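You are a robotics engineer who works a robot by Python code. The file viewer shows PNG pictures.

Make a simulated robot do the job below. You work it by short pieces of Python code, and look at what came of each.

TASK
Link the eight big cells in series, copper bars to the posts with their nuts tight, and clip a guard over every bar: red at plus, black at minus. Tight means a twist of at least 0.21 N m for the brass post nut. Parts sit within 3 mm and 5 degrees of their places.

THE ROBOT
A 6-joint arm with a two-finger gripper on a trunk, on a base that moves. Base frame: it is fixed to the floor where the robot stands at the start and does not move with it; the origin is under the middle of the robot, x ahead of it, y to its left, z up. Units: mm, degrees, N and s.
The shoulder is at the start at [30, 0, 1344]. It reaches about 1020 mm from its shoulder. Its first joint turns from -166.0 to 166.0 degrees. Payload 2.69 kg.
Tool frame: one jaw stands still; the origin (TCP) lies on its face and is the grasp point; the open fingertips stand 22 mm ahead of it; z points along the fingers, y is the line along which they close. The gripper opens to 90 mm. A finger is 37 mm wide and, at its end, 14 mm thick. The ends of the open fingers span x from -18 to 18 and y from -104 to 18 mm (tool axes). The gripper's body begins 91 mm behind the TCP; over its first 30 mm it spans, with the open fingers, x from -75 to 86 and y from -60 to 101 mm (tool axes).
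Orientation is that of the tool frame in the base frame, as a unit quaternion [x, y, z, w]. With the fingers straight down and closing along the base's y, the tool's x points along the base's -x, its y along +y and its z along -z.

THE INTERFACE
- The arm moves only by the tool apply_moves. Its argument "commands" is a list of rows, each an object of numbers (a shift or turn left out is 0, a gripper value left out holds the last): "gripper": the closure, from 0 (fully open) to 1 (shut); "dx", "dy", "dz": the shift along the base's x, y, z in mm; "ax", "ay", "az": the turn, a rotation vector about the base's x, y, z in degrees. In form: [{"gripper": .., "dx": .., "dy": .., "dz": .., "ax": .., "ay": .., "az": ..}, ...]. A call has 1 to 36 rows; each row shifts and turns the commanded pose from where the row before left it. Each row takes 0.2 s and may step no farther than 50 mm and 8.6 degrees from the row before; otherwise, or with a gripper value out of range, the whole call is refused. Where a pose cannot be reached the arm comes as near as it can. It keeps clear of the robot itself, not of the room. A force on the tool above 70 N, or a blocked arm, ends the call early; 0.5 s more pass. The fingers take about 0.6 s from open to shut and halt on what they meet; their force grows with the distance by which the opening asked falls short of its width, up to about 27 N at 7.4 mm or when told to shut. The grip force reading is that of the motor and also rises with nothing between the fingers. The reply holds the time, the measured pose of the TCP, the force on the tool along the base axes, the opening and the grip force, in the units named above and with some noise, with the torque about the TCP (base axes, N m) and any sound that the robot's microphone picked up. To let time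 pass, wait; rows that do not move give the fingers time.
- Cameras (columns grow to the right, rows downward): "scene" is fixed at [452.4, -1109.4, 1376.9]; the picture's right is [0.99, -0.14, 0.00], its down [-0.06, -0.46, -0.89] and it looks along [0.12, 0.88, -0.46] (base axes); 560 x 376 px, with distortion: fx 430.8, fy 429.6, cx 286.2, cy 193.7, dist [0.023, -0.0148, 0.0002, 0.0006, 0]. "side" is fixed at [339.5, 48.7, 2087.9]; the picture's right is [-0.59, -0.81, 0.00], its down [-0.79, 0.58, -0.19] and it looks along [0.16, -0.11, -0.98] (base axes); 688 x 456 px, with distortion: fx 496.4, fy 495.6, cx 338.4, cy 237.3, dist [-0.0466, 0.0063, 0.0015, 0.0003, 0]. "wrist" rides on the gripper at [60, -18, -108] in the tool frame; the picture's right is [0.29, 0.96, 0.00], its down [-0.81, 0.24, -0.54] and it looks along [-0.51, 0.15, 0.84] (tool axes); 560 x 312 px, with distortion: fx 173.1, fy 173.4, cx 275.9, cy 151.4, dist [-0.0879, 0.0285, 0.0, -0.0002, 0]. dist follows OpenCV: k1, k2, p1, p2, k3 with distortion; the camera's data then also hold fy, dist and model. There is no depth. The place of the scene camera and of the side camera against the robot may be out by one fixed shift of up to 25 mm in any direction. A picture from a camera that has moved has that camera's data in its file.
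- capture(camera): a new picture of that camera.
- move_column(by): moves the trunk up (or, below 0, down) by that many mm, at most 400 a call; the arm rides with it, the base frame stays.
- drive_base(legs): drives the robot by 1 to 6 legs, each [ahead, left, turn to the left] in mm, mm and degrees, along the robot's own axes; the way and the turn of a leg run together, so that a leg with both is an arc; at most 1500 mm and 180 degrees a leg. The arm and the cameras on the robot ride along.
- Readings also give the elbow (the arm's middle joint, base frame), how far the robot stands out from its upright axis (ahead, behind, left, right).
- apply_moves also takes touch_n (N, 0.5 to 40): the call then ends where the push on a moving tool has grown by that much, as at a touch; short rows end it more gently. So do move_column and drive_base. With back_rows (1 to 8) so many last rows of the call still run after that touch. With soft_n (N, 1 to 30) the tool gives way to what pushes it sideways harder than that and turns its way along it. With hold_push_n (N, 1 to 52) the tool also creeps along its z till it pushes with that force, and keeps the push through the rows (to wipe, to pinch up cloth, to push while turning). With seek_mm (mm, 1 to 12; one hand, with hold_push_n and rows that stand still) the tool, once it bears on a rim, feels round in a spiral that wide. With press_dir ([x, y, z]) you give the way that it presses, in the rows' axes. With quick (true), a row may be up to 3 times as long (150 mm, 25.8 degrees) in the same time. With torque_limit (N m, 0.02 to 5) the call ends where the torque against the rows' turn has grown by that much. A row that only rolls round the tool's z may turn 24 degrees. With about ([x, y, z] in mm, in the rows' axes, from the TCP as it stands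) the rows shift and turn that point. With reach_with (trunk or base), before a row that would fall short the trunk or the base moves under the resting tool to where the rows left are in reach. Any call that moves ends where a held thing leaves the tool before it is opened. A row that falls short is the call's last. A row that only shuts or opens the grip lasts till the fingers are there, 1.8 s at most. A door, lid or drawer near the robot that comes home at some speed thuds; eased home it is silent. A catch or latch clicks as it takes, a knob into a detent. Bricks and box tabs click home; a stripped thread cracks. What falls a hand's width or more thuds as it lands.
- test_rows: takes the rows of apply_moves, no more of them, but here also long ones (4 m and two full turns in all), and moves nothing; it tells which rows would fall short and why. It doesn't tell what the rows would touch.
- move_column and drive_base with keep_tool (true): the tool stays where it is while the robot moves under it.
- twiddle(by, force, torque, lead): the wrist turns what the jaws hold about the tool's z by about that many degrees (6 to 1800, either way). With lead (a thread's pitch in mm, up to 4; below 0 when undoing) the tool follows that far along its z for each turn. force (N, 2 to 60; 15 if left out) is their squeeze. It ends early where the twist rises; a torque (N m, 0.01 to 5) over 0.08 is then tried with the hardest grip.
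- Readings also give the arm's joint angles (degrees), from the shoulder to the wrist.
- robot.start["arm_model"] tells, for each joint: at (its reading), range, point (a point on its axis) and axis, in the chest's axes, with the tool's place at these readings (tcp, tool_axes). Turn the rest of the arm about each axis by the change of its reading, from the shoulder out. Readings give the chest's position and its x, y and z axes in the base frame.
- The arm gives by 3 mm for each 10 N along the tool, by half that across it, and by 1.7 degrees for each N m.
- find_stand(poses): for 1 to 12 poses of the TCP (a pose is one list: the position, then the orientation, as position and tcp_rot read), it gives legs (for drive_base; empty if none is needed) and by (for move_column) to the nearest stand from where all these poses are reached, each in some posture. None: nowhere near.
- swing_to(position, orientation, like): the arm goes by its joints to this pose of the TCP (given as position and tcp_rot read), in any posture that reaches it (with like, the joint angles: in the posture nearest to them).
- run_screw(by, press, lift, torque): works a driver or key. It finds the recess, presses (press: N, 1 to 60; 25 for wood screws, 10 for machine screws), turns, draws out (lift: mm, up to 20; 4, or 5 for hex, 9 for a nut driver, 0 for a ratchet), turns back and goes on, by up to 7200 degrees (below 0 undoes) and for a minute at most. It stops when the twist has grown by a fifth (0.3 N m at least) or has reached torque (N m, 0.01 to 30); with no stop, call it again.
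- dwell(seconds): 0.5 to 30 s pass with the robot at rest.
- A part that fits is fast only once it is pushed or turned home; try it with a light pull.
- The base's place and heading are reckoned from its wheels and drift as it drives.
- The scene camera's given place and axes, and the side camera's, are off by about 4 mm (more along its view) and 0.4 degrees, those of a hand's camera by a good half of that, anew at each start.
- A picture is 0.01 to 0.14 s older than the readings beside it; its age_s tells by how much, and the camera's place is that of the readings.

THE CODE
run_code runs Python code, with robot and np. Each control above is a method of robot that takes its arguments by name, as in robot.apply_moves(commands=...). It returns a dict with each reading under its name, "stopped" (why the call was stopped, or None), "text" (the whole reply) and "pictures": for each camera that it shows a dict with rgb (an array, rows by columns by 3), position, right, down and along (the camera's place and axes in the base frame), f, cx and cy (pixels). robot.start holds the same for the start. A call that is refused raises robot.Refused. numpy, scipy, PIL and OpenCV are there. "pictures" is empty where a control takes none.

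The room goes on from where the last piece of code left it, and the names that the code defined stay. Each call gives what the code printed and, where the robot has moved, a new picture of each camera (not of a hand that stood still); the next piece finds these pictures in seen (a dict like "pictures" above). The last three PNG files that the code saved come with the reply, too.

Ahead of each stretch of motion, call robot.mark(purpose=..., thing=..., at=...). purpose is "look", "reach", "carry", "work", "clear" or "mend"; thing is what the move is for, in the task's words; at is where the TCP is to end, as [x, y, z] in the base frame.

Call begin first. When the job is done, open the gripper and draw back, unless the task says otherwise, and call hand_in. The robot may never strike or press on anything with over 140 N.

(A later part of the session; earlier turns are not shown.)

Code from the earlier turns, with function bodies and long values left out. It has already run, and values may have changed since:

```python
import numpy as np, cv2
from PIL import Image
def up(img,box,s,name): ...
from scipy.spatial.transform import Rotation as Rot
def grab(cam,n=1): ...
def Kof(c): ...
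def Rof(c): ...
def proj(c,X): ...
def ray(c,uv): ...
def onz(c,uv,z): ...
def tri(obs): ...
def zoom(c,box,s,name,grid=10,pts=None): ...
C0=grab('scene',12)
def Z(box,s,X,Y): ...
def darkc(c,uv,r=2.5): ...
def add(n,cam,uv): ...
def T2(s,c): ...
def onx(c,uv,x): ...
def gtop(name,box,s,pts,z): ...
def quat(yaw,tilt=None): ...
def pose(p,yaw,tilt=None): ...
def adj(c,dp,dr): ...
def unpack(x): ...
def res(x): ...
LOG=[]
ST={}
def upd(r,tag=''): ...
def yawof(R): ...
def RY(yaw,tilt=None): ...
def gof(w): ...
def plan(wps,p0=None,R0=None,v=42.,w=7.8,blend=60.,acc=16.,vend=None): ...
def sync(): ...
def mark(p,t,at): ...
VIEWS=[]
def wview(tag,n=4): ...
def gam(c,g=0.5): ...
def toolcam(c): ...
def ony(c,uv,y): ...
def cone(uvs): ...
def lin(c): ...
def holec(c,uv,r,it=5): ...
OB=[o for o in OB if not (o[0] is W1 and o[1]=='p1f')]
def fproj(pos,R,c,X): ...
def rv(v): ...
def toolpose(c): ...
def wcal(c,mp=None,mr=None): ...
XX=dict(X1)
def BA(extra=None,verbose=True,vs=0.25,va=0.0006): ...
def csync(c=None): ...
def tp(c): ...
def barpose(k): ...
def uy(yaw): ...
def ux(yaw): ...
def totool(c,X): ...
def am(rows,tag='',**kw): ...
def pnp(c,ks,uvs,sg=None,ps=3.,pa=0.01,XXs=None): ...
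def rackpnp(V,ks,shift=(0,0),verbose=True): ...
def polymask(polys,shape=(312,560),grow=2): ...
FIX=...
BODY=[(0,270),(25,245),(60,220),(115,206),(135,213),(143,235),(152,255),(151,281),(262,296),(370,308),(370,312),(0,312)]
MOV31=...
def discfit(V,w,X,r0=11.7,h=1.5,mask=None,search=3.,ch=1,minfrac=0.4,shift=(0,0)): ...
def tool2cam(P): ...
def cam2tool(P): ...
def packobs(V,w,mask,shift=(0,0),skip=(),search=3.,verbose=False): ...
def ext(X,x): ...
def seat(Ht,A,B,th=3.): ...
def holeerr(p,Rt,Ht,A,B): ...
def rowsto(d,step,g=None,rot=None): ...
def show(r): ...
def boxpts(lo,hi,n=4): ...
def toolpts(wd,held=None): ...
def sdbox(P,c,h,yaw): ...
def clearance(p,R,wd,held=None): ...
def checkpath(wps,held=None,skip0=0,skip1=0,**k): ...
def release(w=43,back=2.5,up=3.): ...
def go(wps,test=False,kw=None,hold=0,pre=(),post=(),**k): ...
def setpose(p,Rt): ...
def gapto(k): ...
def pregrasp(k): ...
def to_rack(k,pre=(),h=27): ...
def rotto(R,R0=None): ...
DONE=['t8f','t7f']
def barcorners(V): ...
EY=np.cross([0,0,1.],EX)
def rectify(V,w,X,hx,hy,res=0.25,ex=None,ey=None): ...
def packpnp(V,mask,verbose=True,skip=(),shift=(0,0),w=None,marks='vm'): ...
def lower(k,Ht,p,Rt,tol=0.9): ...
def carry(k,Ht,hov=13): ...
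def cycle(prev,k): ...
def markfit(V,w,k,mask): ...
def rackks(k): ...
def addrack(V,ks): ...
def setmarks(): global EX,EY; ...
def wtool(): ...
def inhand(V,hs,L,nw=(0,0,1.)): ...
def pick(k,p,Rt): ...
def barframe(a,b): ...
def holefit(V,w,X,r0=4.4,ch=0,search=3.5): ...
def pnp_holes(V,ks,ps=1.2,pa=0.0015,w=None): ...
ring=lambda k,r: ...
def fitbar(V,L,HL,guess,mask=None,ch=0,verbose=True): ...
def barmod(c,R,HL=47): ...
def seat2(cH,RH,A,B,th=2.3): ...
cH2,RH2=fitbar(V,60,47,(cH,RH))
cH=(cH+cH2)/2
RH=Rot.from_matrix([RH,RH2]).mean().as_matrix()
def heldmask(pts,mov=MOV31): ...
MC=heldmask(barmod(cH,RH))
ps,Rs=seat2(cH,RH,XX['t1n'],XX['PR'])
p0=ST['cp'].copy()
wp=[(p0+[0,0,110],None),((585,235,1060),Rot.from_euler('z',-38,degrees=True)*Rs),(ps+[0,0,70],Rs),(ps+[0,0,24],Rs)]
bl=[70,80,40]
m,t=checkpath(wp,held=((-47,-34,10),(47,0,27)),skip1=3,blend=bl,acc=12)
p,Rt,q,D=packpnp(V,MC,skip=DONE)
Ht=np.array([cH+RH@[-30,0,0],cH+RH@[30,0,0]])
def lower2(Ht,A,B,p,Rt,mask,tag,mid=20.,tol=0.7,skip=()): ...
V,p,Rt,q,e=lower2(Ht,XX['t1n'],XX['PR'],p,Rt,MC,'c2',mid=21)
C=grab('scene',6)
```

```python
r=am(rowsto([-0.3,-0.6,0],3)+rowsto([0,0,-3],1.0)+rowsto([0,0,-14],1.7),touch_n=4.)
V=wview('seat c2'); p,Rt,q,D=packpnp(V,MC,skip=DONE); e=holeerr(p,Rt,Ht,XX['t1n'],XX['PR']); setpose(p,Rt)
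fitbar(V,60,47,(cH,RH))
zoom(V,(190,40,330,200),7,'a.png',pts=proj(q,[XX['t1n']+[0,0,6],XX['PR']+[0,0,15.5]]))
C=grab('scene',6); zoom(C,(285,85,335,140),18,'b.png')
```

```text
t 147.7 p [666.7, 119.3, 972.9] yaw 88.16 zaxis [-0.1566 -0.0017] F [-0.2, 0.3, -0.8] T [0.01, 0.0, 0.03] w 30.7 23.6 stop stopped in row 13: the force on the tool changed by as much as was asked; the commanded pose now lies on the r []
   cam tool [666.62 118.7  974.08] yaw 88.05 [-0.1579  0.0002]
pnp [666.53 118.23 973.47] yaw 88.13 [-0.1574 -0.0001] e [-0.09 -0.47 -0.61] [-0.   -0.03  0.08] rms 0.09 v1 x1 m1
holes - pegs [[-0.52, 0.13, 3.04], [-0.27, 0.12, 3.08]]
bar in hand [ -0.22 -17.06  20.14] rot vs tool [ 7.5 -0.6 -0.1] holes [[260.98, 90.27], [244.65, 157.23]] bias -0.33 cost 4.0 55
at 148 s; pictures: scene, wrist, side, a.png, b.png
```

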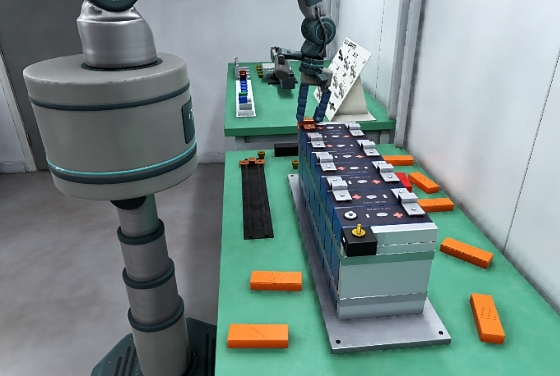

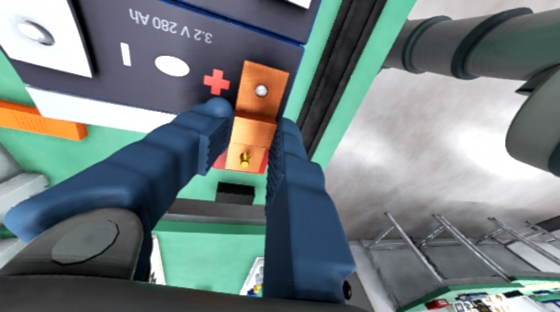

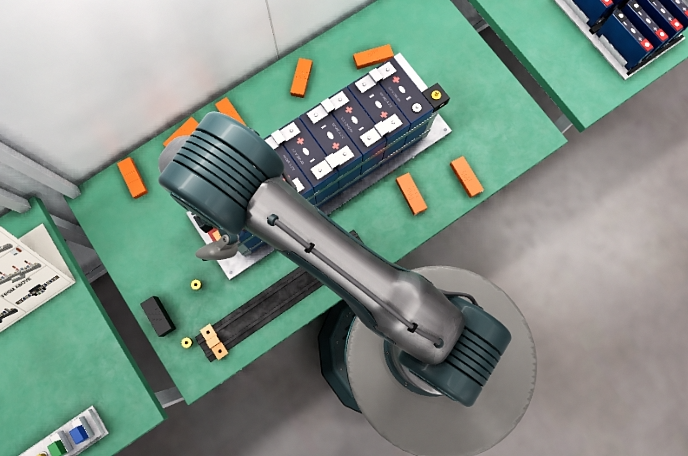

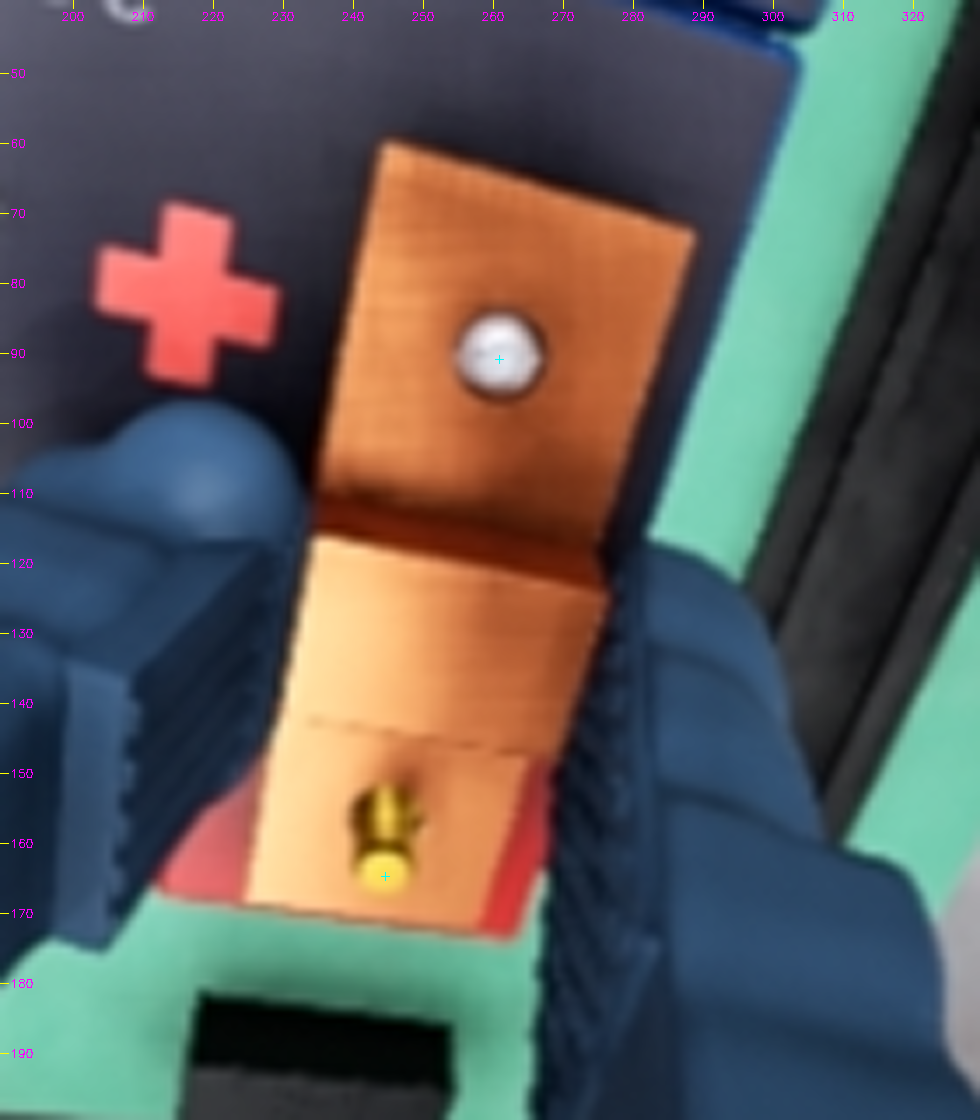

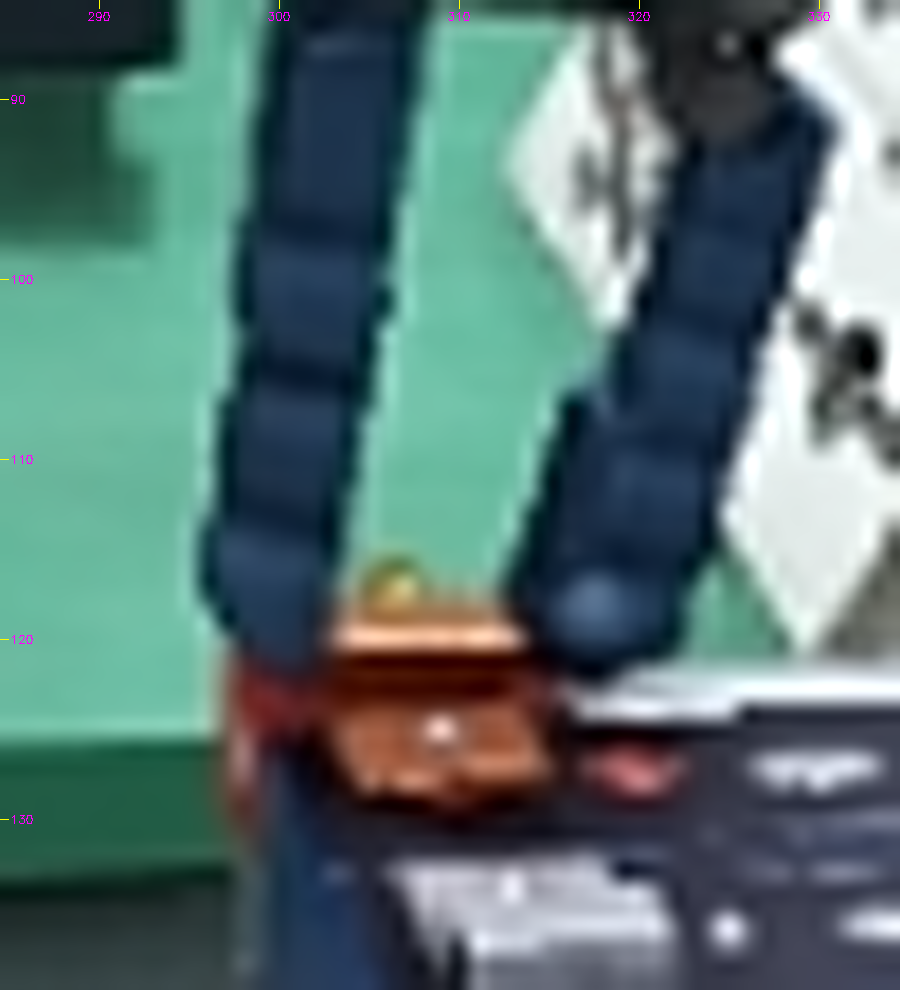

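```python
DONE.extend(['t1n','PR'])
mark('clear','copper bar',ST['cp']+[-3,0,3]); am(release())
k='c1'; pg,yw,cl=pregrasp(k); p0=ST['cp'].copy()
wp=[(p0+[-3,0,70],None),((570,270,1030),RY(35)),(pg+[0,0,130],RY(yw)),(pg+[0,0,27],RY(yw))]; bl=[45,110,80]
m,t=checkpath(wp,skip0=3,blend=bl); assert m>10 and 'every row' in t
mark('reach','copper bar',pg); go(wp,blend=bl)
V=wview('pre c1'); p,Rt,q,D=pnp_holes(V,['c1n','c1f'])
print(((np.array([XX['c1n'],XX['c1f'],XX['n1']])-p)@Rt).round(2),p-pg)
zoom(gam(V,0.7),(150,10,420,260),4.5,'a.png',pts=proj(q,[XX[k] for k in('c1n','c1f','n1','n2')]))
S=grab('side',4); zoom(S,(180,150,320,270),9,'b.png')
```

```text
t 148.8 p [666.0, 118.5, 974.6] yaw 88.16 zaxis [-0.1566 -0.0017] F [-0.2, -0.6, -0.5] T [0.01, -0.02, -0.02] w 42.6 0.0 stop  []
   cam tool [664.88 118.35 976.4 ] yaw 88.09 [-0.158  -0.0012]
path 19 {'pack': (57.8, 3), 'posts': (44.1, 7), 'wall': (361.9, 3), 'drum': (222.2, 8)} ['every row is in reach']
t 153.1 p [519.4, 361.6, 780.2] yaw -1.15 zaxis [ 0.002 -0.002] F [0.1, 0.4, -0.4] T [0.01, -0.02, -0.01] w 42.6 0.0 stop  []
   rows 19 err [ 0.4  0.9 -1.4] [-0.12 -0.11  0.48]
pnp [517.36 361.3  781.02] e [-0.3   0.28  0.93] [-0.   -0.    0.04] rms 0.08 {'c1n': (-0.07, 0.92, [0.08, 0.06]), 'c1f': (-0.21, 0.89, [-0.1, -0.07])}
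[[ 28.52 -19.11  43.33]
 [-31.49 -19.6   43.58]
 [-39.85  39.52  32.85]] [-1.6702676   0.55664627 26.38012803]
at 153 s; pictures: scene, wrist, side, a.png, b.png
```

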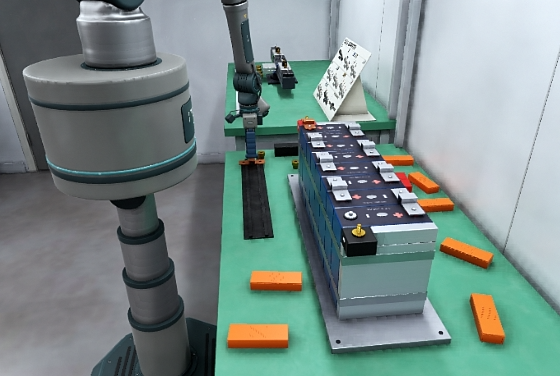

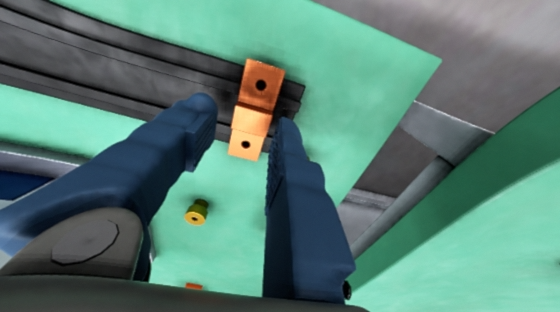

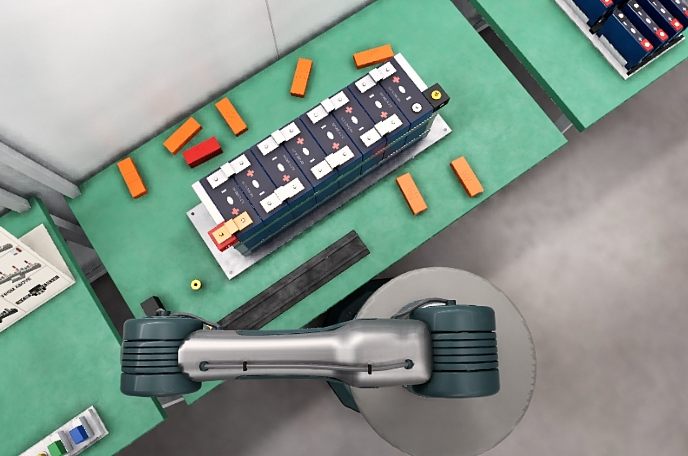

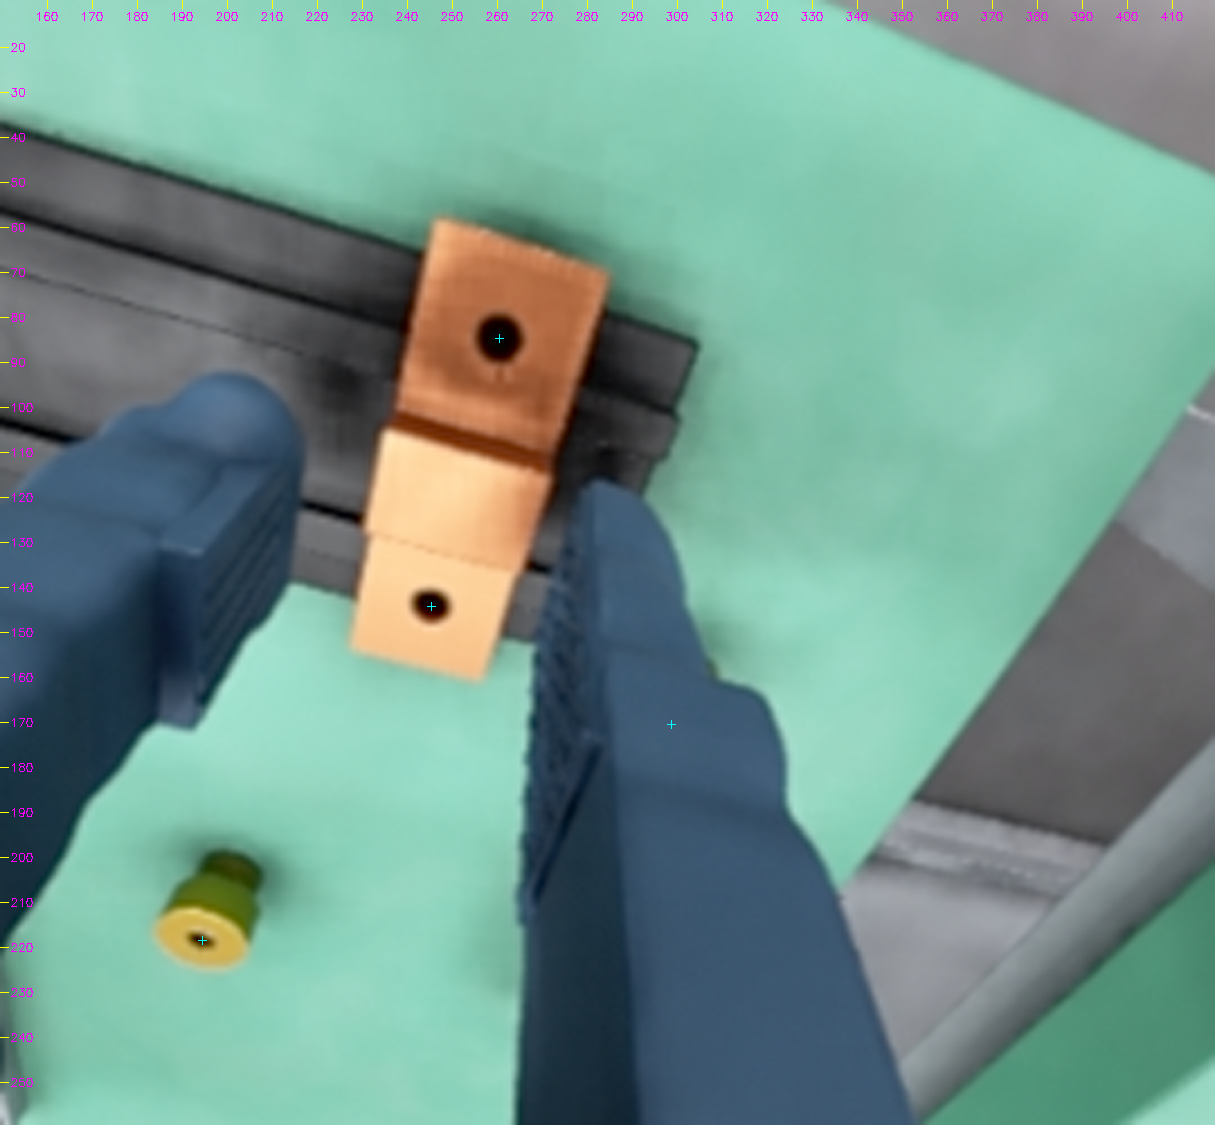

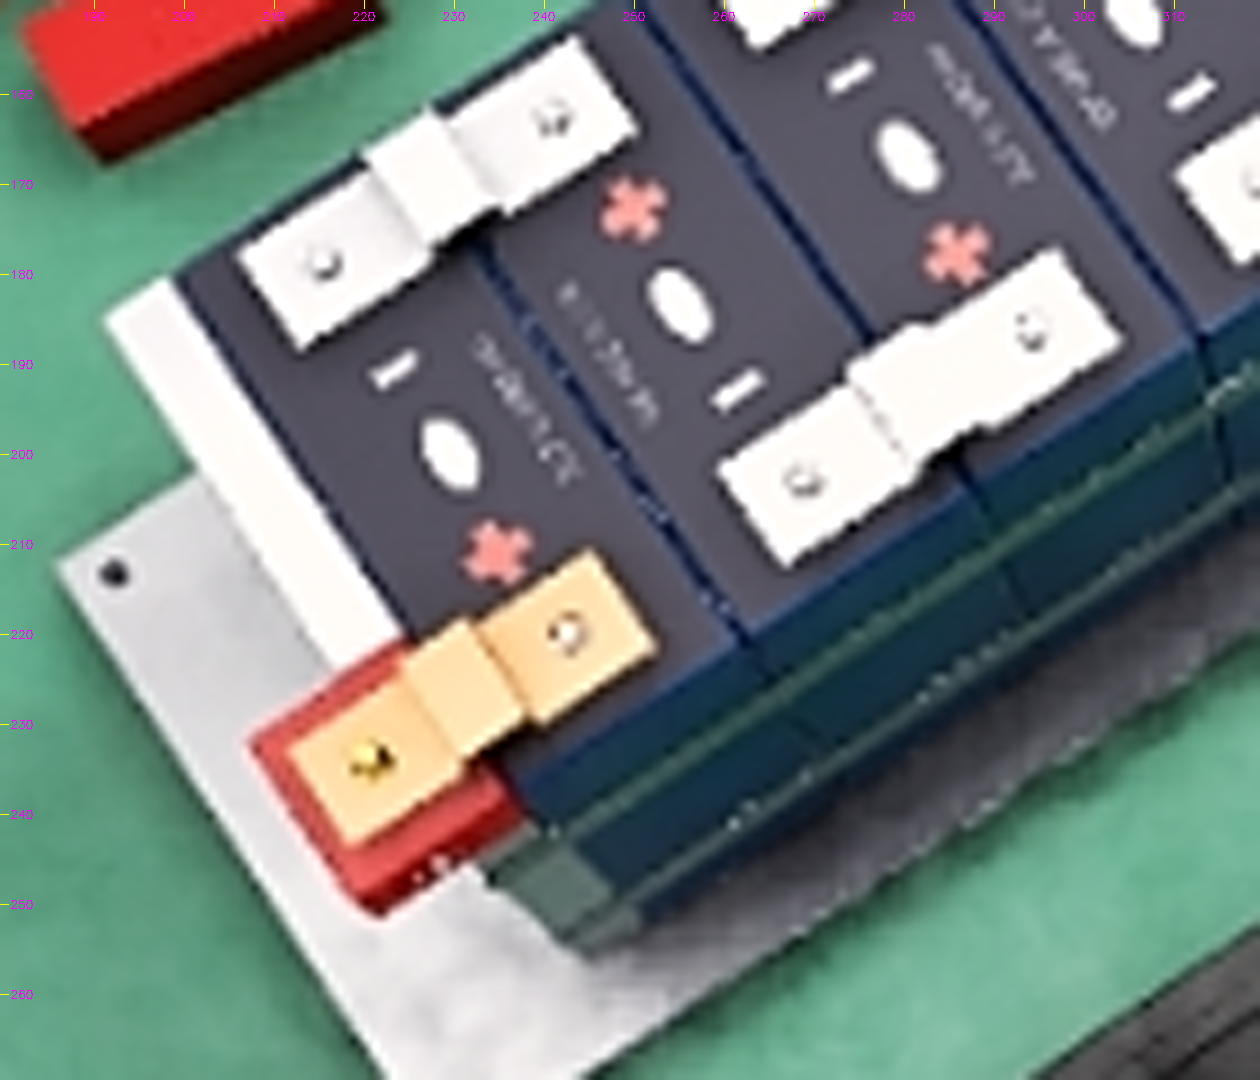

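```python
for k_,f in D.items(): OB.append((V,k_,f['uv'],0.15))
f=holefit(V,q,XX['n2'],r0=4.2); OB.append((V,'n2',f['uv'],0.15))
Ht=pick('c1',p,Rt); assert Ht is not None and 29<ST['r']['grip_width']<33
V=VIEWS[-1]; cH,RH=fitbar(V,60,47,(np.array([0,-15.6,17.5]),np.diag([-1,1,-1.])))
cH0=cH.copy(); cH=np.array([60.5,-15.6,-106.6]); cH=cH+(cH0-cH)*((17.4+106.6)/(cH0[2]+106.6)*0.6+0.4); print(cH)
MC=heldmask(barmod(cH,RH))
ps,Rs=seat2(cH,RH,XX['t8n'],XX['PB']); p0=ST['cp'].copy(); print(ps,yawof(Rs))
wp=[(p0+[0,0,130],None),((560,130,1050),RY(-22)),(ps+[-15,25,85],Rs),(ps+[0,0,24],Rs)]; bl=[90,150,45]
m,t=checkpath(wp,held=((-47,-32,7),(47,0,21)),skip1=3,blend=bl,acc=12); assert m>8 and 'every row' in t
mark('carry','copper bar',ps); r=go(wp,blend=bl,acc=12)
V=wview('hover c1'); p,Rt,q,D=packpnp(V,MC,skip=DONE); setpose(p,Rt)
fitbar(V,60,47,(cH,RH))
Ht=np.array([cH+RH@[-30,0,0],cH+RH@[30,0,0]]); e=holeerr(p,Rt,Ht,XX['t8n'],XX['PB'])
zoom(V,(170,20,420,220),5.5,'b.png',pts=np.vstack([proj(q,[XX[a] for a in D]),proj(q,[XX['t8n']+[0,0,6],XX['PB']+[0,0,15.5]])]))
C=grab('scene',6); zoom(C,(330,185,390,250),14,'c.png')
```

```text
t 155.0 p [520.4, 359.6, 753.9] yaw -1.83 zaxis [-0.0001 -0.006 ] F [-0.7, 0.3, 0.5] T [0.02, -0.01, -0.01] w 42.6 0.0 stop  []
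   cam tool [519.03 360.24 756.61] yaw -1.63 [ 0.0013 -0.0042]
t 156.2 p [522.0, 357.6, 754.3] yaw -1.83 zaxis [-0.0021 -0.006 ] F [0.1, -0.7, 0.9] T [0.03, 0.01, 0.01] w 31.6 25.3 stop  ['mean force: [0.14, 0.39, 0.22]']
   cam tool [519.67 358.6  754.73] yaw -1.71 [-0.0013 -0.0056]
in hand [[30.52, -15.58, 17.95], [-29.48, -15.73, 17.88]] [[263.25, 90.73], [245.86, 158.15]]
bar in hand [  0.56 -15.63  17.57] rot vs tool [0.2 0.  0. ] holes [[263.17, 90.81], [245.88, 158.27]] bias 0.05 cost 5.4 72
[  0.61144662 -15.62759894  17.46610587]
[ 678.88795266 -446.57796881  965.98406139] -91.62003192196919
path 28 {'pack': (56.0, 24), 'posts': (44.9, 24), 'wall': (318.5, 24), 'drum': (122.3, 13)} ['every row is in reach']
t 158.1 p [532.1, 308.0, 922.8] yaw -5.96 zaxis [ 0.0059 -0.0023] F [0.4, 0.2, 0.1] T [-0.06, -0.01, 0.01] w 21.8 0.1 stop stopped in row 8: the held thing left the tool; the commanded pose is now the measured one []
   rows 28 err [-146.8  754.6  -67.2] [-0.5   0.06 85.66]
Traceback (most recent call last):
  File "code33", line 14, in packpnp
    p,Rt,w,e,rms=pnp(V,ks,[D[k]['uv'] for k in ks],[D[k]['sg'] for k in ks],ps=ENV.get('ps',1.2),pa=ENV.get('pa',0.0015))
                 ~~~^^^^^^^^^^^^^^^^^^^^^^^^^^^^^^^^^^^^^^^^^^^^^^^^^^^^^^^^^^^^^^^^^^^^^^^^^^^^^^^^^^^^^^^^^^^^^^^^^^^^^
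  File "code19", line 8, in pnp
    s=least_squares(f,np.zeros(6),x_scale=[1,1,1,.005,.005,.005]); e=s.x
  File "code19", line 7, in f
    def f(e): pos,Rc=cam(e); return np.r_[((fproj(pos,Rc,c,X)-uvs)/sg[:,None]).ravel(),e[:3]/ps,e[3:]/pa]
                                            ~~~~~^^^^^^^^^^^^
  File "code15", line 6, in fproj
    Y=(np.atleast_2d(X)-pos)@R.T; x=Y[:,0]/Y[:,2]; y=Y[:,1]/Y[:,2]; r2=x*x+y*y; k1,k2,p1,p2,k3=c['dist']
       ~~~~~~~~~~~~~~~~^~~~
ValueError: operands could not be broadcast together with shapes (1,0) (3,)
at 158 s; pictures: scene, wrist, side, a.png
```

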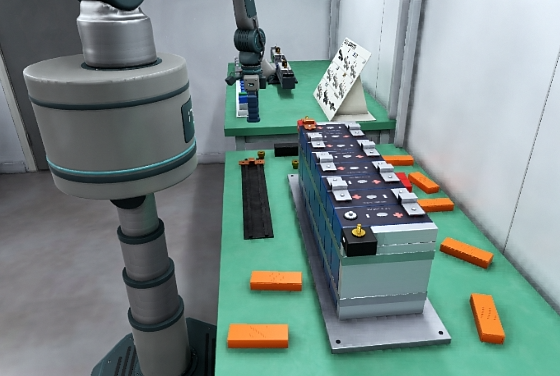

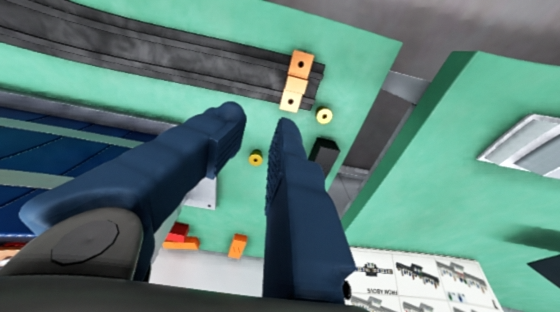

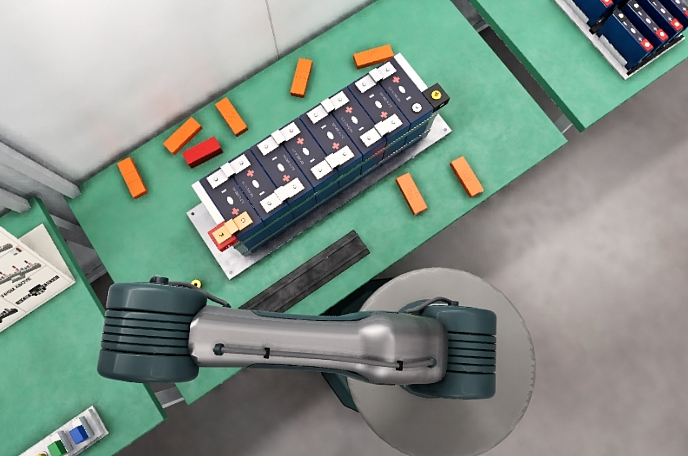

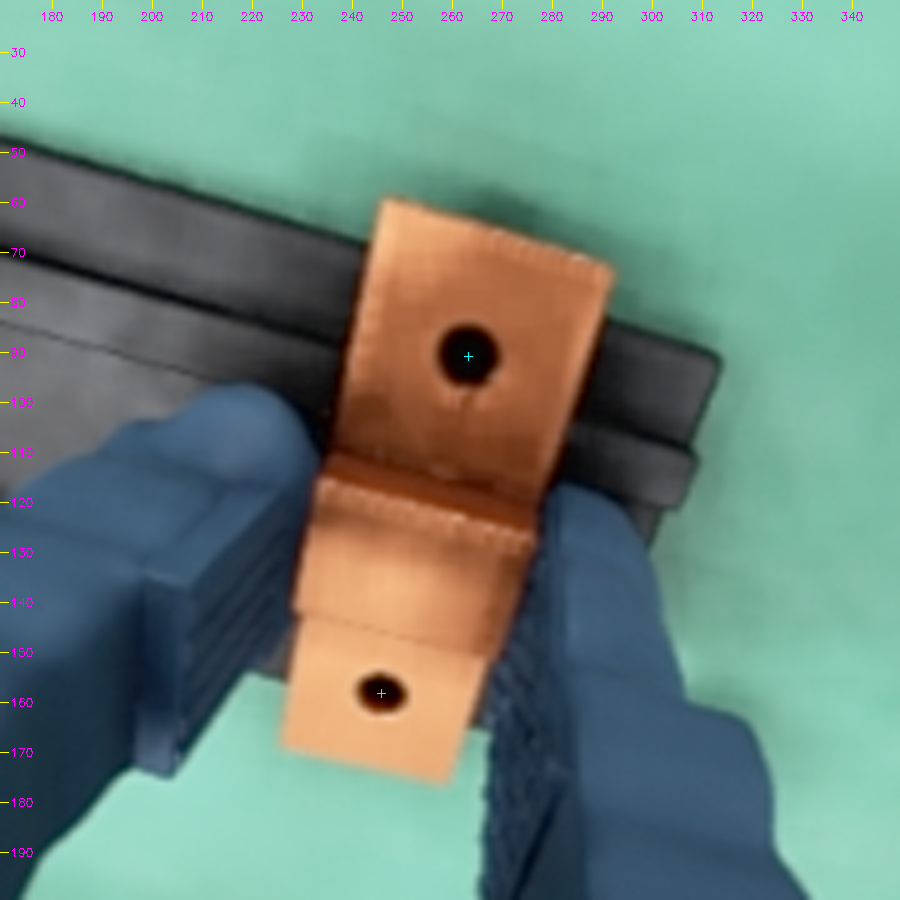

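```python
print(LOG[-1][1]['text'])
V=VIEWS[-1]; w=wcal(V)
for k in('n1','n2'):
    f=discfit(V,w,XX[k],r0=13.3,h=0,ch=0); print(k,f['uv']-proj(w,XX[k])[0],f['b'])
p,Rt,q,D=pnp_holes(V,['n1','n2'])
for k in('c1n','c1f'):
    f=holefit(V,q,XX[k],search=3); print(k,f['b'],f['inl'],onz(q,f['uv'],737.6).round(2),XX[k].round(2))
zoom(gam(V,0.8),(260,35,350,135),10,'a.png',pts=proj(q,[XX[k] for k in('c1n','c1f','n1','n2')]))
C=grab('scene',6); a=zoom(C,(232,145,282,180),16,None); b=zoom(C0,(232,145,282,180),16,None); Image.fromarray(np.hstack([a,b])).save('b.png')
```

```text
t: 158.1
position: [532.1, 308.0, 922.8]
tcp_rot: [0.052, 0.999, -0.001, 0.003]
wrist_force: [0.4, 0.2, 0.1]
wrist_torque: [-0.06, -0.01, 0.01]
grip_width: 21.8
gripper_force: 0.1
joint angles: [-49.6, 58.4, 0.0, 110.7, -1.7, 10.5, 57.1]
elbow: [454.8, 219.2, 1523.3]
joints allow a turn about the tool's z of: [110.0, -230.0]
trunk travel left (down, up): [-413.0, 127.0]
robot x, y, heading: [188.4, -57.7, -0.0]
stands out: [445.0, 270.0, 477.0, 270.0]
chest position: [191.6, -54.1, 1343.5]
chest axes: [[1.0, -0.0011, -0.0024], [0.0011, 1.0, -0.0045], [0.0024, 0.0045, 1.0]]
stopped in row 8: the held thing left the tool; the commanded pose is now the measured one
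n1 [-0.95835311  0.30912321] 0.1466416779664282
n2 [-0.9411608 -0.1410915] 0.13401715857165308
pnp [529.85 307.88 921.69] e [-0.69  1.43  0.32] [ 0.   -0.02  0.08] rms 0.12 {'n1': (-0.21, 0.8, [0.04, 0.14]), 'n2': (-0.15, 0.76, [-0.1, -0.15])}
c1n -0.1825334612923725 0.9294236959986765 [[487.86 341.01 737.6 ]] [488.5  342.6  737.73]
c1f -0.20037267646073345 0.9535036834053545 [[547.59 338.66 737.6 ]] [548.49 340.9  737.55]
at 158 s; pictures: a.png, b.png
```

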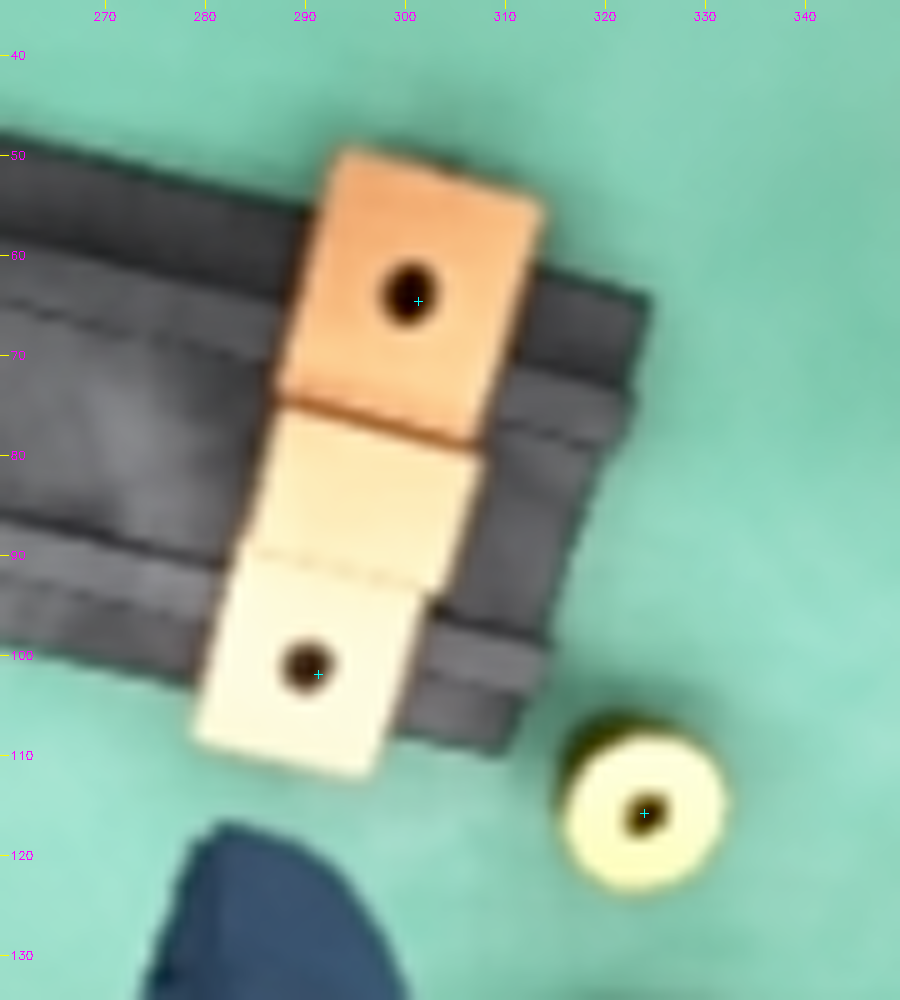

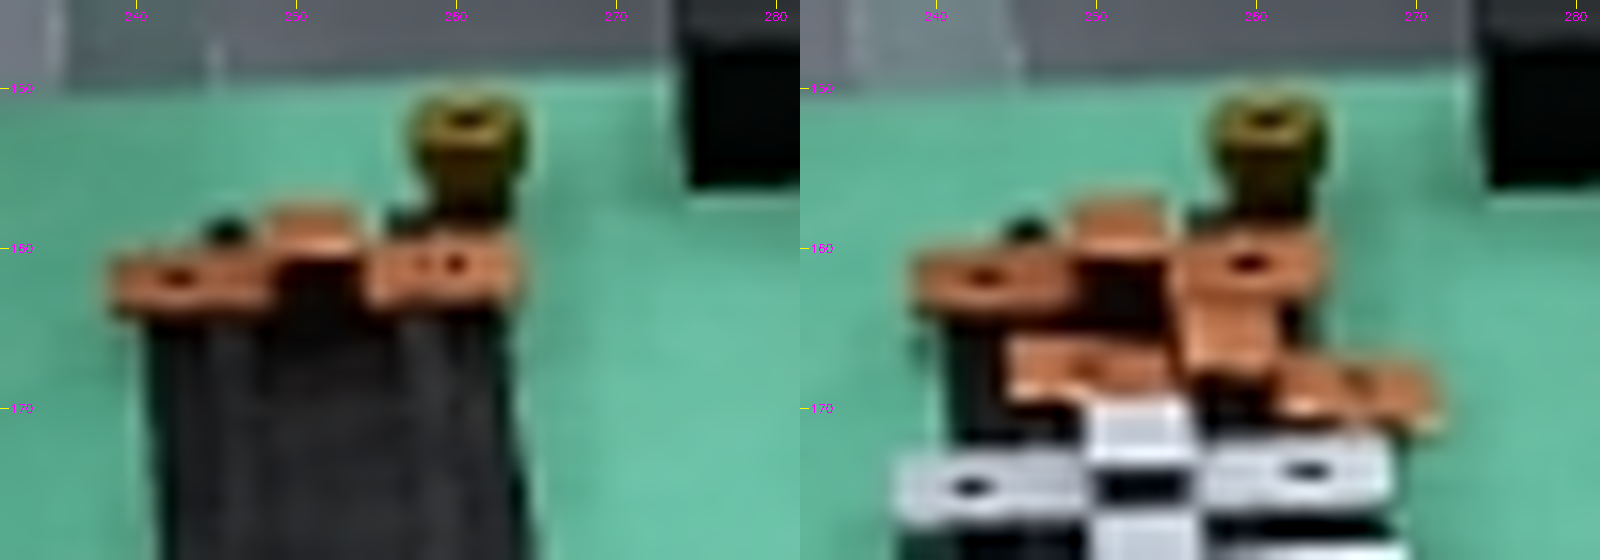

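```python
for k in('c1n','c1f'): XX[k]=onz(q,holefit(V,q,XX[k],search=3)['uv'],737.5)[0]
OB=[o for o in OB if o[1] not in('c1n','c1f')]
setpose(p,Rt)
cb,Rb=barframe(XX['c1n'],XX['c1f']); Rg=Rot.from_matrix(Rb)*Rot.from_euler('x',7,degrees=True)*RY(0)
edge=cb+Rb@[0,16,10.5]; pg=edge-Rg.apply([0,0.4,7.0])+2.6*Rb[:,1]; print(pg)
mark('mend','copper bar',pg)
go([(pg+[0,0,90],Rg,gof(40)),(pg+[0,0,27],Rg)],blend=50,acc=12)
V=wview('pre c1 2'); p,Rt,q,D=pnp_holes(V,['c1n','c1f','n2']); print(p-pg,rotto(Rg,Rot.from_matrix(Rt)))
assert np.linalg.norm(p-pg-[0,0,27])<4
d=pg-p
r=am(rowsto([d[0],d[1],-5],6)+rowsto([0,0,d[2]+5+4],5)+rowsto([0,0,-6],1.3),touch_n=3.5)
V=wview('down c1 2'); p,Rt,q,D=pnp_holes(V,['c1n','c1f','n2']); print(p-pg,((np.array([XX['c1n'],XX['c1f']])-p)@Rt).round(2),((edge-p)@Rt).round(2))
zoom(gam(V,0.7),(170,30,370,200),6,'a.png',pts=proj(q,barmod(cb,Rb)))
```

```text
[518.41878875 357.18604224 754.89907532]
t 160.7 p [521.4, 354.5, 781.5] yaw -2.29 zaxis [0.0044 0.1197] F [-1.3, -0.1, 0.0] T [-0.01, 0.05, -0.01] w 39.9 0.0 stop  []
   rows 7 err [ 3.  -2.7 -0.4] [-0.12  0.03 -0.04]
pnp [519.87 355.58 781.29] e [ 0.15  0.81 -0.9 ] [ 0.03  0.05 -0.07] rms 0.08 {'c1n': (-0.1, 0.89, [-0.02, 0.03]), 'c1f': (-0.25, 0.9, [-0.05, -0.12]), 'n2': (0.22, 0.67, [0.08, 0.12])}
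[ 1.44977513 -1.60832964 26.39031415] [ 0.02635081 -0.12640996  0.05069969]
t 163.5 p [519.4, 355.1, 754.5] yaw -2.07 zaxis [0.0062 0.1197] F [3.0, 0.8, 1.9] T [-0.07, -0.04, 0.08] w 39.6 0.1 stop stopped in row 10: the force on the tool changed by as much as was asked; the commanded pose now lies on the r []
   cam tool [517.74 355.61 755.24] yaw -2.10 [0.0039 0.1209]
pnp [517.75 356.57 754.72] e [ 0.    0.96 -0.52] [0.01 0.03 0.05] rms 0.06 {'c1n': (0.06, 0.92, [-0.01, 0.05]), 'c1f': (-0.17, 0.91, [0.06, -0.08]), 'n2': (0.24, 0.69, [-0.08, 0.04])}
[-0.67301723 -0.61644407 -0.18234823] [[ 29.29 -18.57  15.11]
 [-30.51 -18.77  15.02]] [-0.65 -1.52  6.58]
at 163 s; pictures: scene, wrist, side, a.png
```

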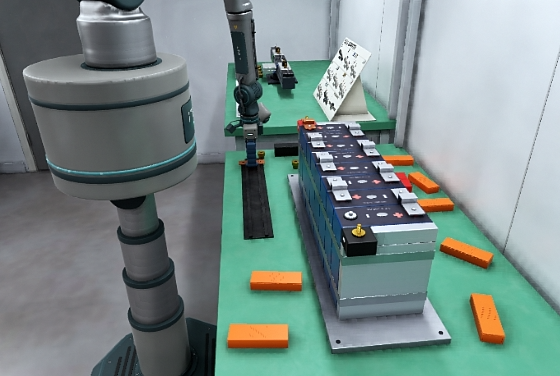

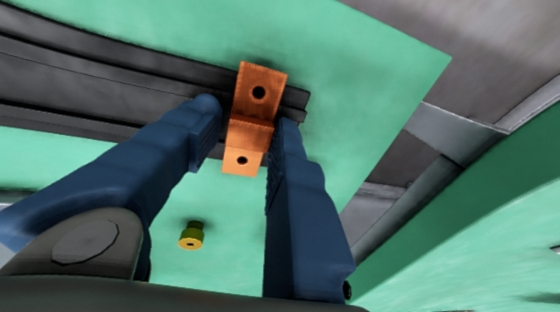

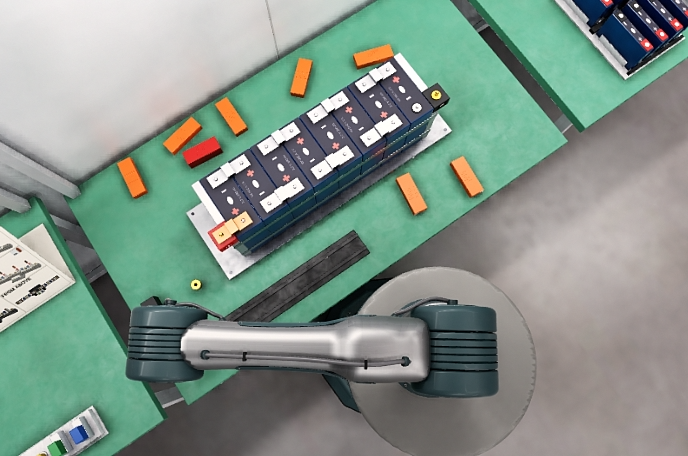

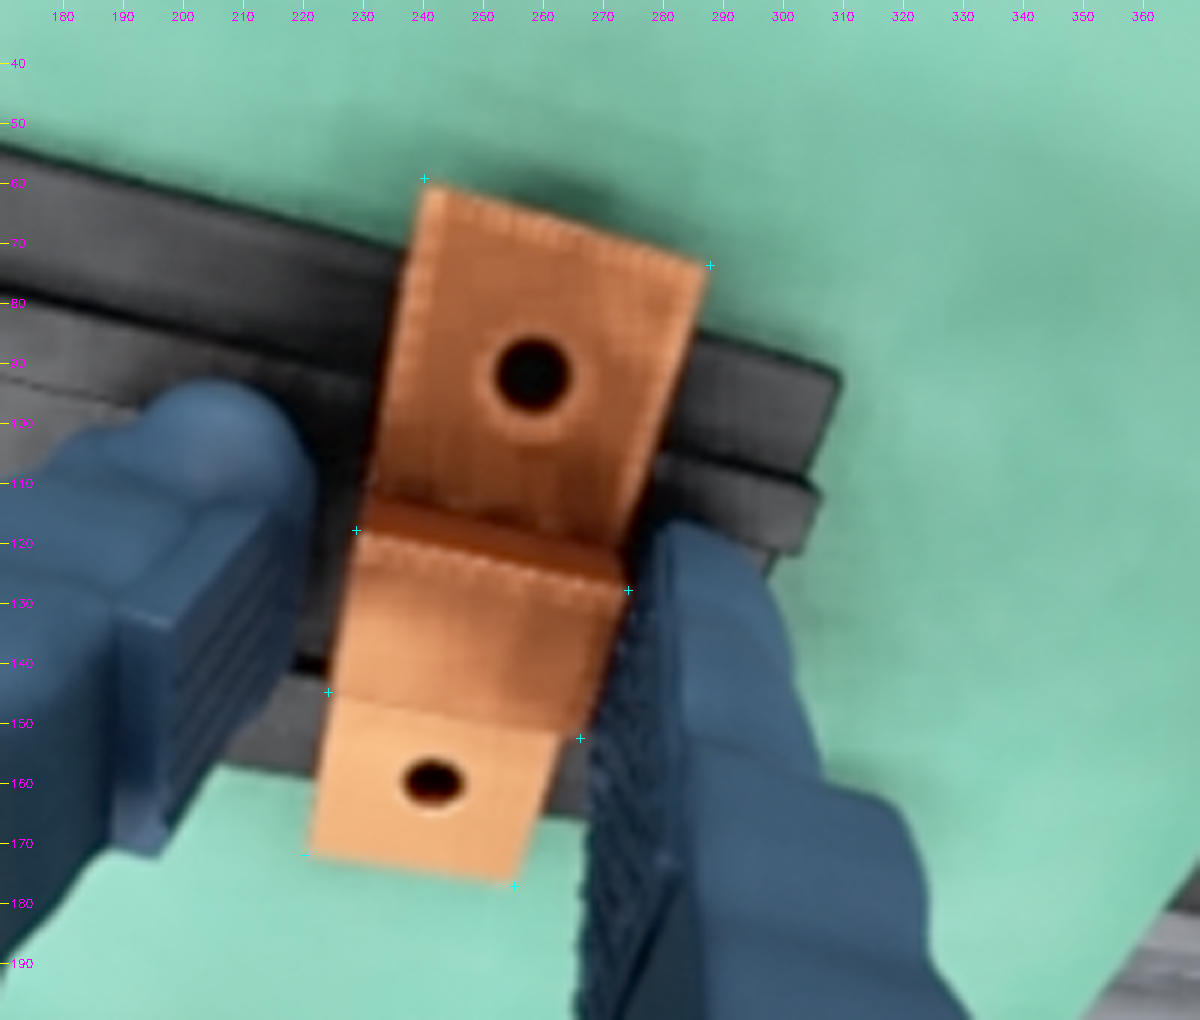

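```python
g0=((cb-p)@Rt,Rt.T@Rb)
r=am([dict(gripper=gof(36),dy=-0.4,dz=0.6),dict(gripper=gof(32),dy=-0.3),dict(gripper=1.),dict(gripper=1.)])
V=wview('grip c1 2'); cH,RH=fitbar(V,60,46.6,(g0[0]+[0,1.8,0],g0[1]))
mark('carry','copper bar',[679,-446,966])
r=go([(ST['cp']+[0,0,16],None)],acc=6,hold=1)
V=wview('lift c1'); cH2,RH2=fitbar(V,60,46.6,(cH,RH))
zoom(gam(V,0.7),(170,30,370,200),6,'a.png',pts=proj(wtool(),barmod(cH2,RH2)))
```

```text
t 165.1 p [519.9, 355.9, 754.1] yaw -2.51 zaxis [0.0006 0.1198] F [0.2, 0.6, -0.1] T [0.0, 0.01, -0.02] w 31.4 25.5 stop  ['mean force: [0.18, 0.03, 0.14]']
   cam tool [518.27 355.13 755.03] yaw -2.46 [0.0005 0.119 ]
bar in hand [ -0.65 -16.77  15.23] rot vs tool [ 7.9 -0.2  0. ] holes [[260.82, 93.14], [243.95, 160.59]] bias -0.02 cost 12.2 72
t 166.2 p [520.8, 355.1, 772.2] yaw -2.50 zaxis [-0.0014  0.1198] F [0.0, -0.7, -1.1] T [0.03, -0.02, 0.02] w 31.4 25.1 stop  []
   rows 5 err [ 2.5 -0.   1.2] [ 0.05  0.11 -0.04]
bar in hand [ -0.68 -16.78  15.23] rot vs tool [ 7.9 -0.4  0.1] holes [[260.89, 92.85], [243.91, 160.7]] bias -0.07 cost 6.8 72
at 166 s; pictures: scene, wrist, side, a.png
```

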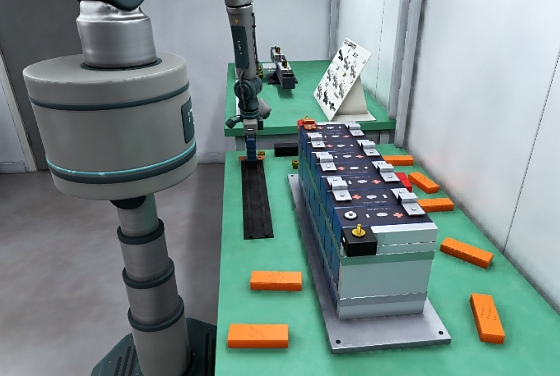

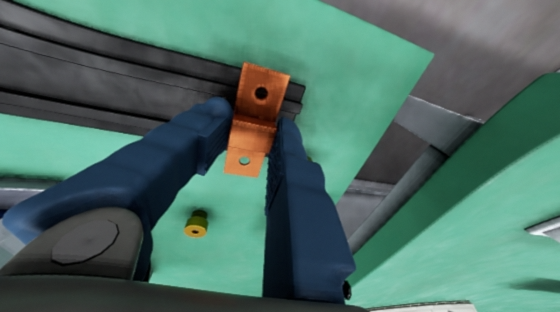

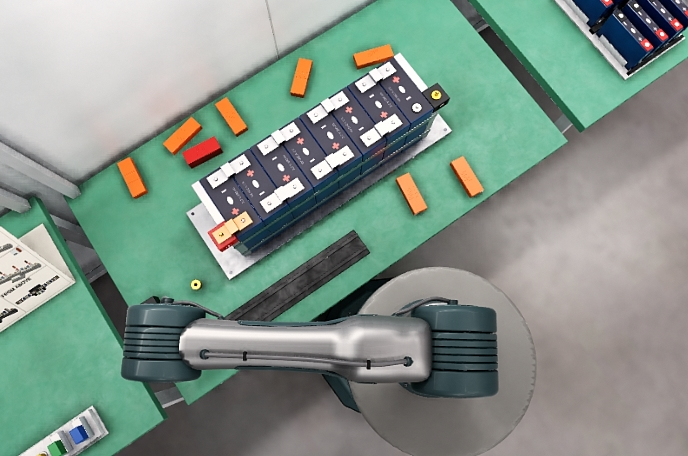

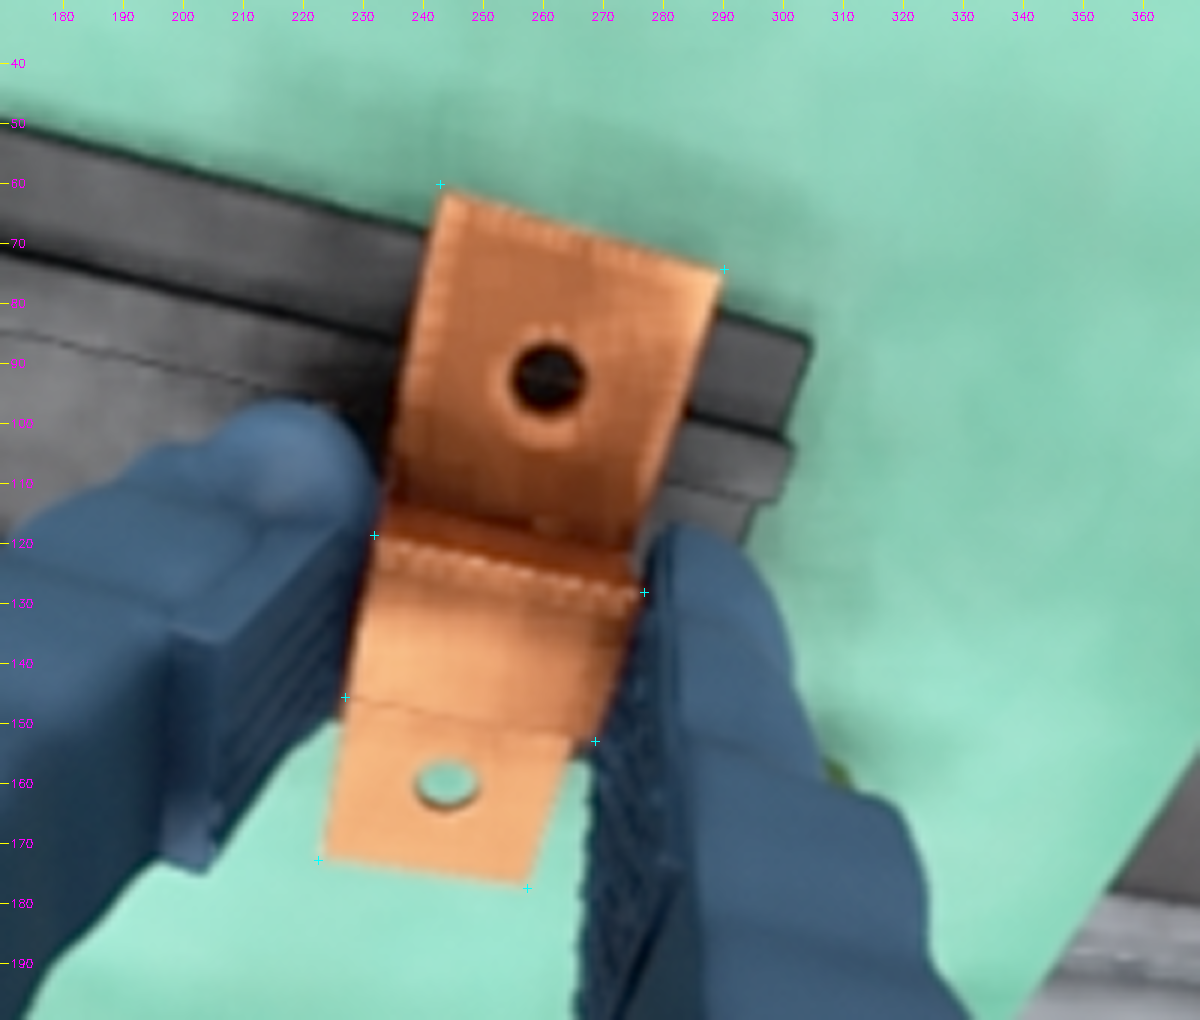

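```python
cH=(cH+cH2)/2; RH=Rot.from_rotvec([7.2,-0.2,0.05],degrees=True).as_matrix()@np.diag([-1,1,-1.])
MC=heldmask(barmod(cH,RH))
ps,Rs=seat2(cH,RH,XX['t8n'],XX['PB']); p0=ST['cp'].copy(); print(ps,yawof(Rs))
wp=[(p0+[0,0,120],None),((545,130,1045),Rot.from_euler('z',68,degrees=True)*Rs),(ps+[-25,30,85],Rs),(ps+[0,0,24],Rs)]; bl=[90,150,45]
m,t=checkpath(wp,held=((-47,-33,4),(47,0,21)),skip1=3,blend=bl,acc=10); assert m>8 and 'every row' in t
mark('carry','copper bar',ps); r=go(wp,blend=bl,acc=10); assert not r['stopped']
V=wview('hover c1'); p,Rt,q,D=packpnp(V,MC,skip=DONE); setpose(p,Rt)
fitbar(V,60,46.6,(cH,RH))
Ht=np.array([cH+RH@[-30,0,0],cH+RH@[30,0,0]]); e=holeerr(p,Rt,Ht,XX['t8n'],XX['PB'])
zoom(V,(170,20,420,220),5.5,'b.png',pts=np.vstack([proj(q,[XX[a] for a in D]),proj(q,[XX['t8n']+[0,0,6],XX['PB']+[0,0,15.5]])]))
C=grab('scene',6); zoom(C,(330,185,390,250),14,'c.png')
```

```text
[ 678.10117063 -445.34620895  965.66990347] -91.60465412450431
path 28 {'pack': (45.0, 24), 'posts': (33.6, 24), 'wall': (334.7, 24), 'drum': (98.0, 13)} ['every row is in reach']
t 168.3 p [530.5, 262.4, 957.6] yaw -11.26 zaxis [0.0225 0.1262] F [-0.6, -0.3, -0.2] T [0.03, 0.02, 0.02] w 0.0 20.4 stop stopped in row 9: the held thing left the tool; the commanded pose is now the measured one ['heard: thud']
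   rows 28 err [-147.6  707.7  -32.1] [ 0.07 -0.17 80.34]
Traceback (most recent call last):
  File "code54", line 7, in <module>
    mark('carry','copper bar',ps); r=go(wp,blend=bl,acc=10); assert not r['stopped']
                                                                    ^^^^^^^^^^^^^^^^
AssertionError
at 168 s; pictures: scene, wrist, side
```

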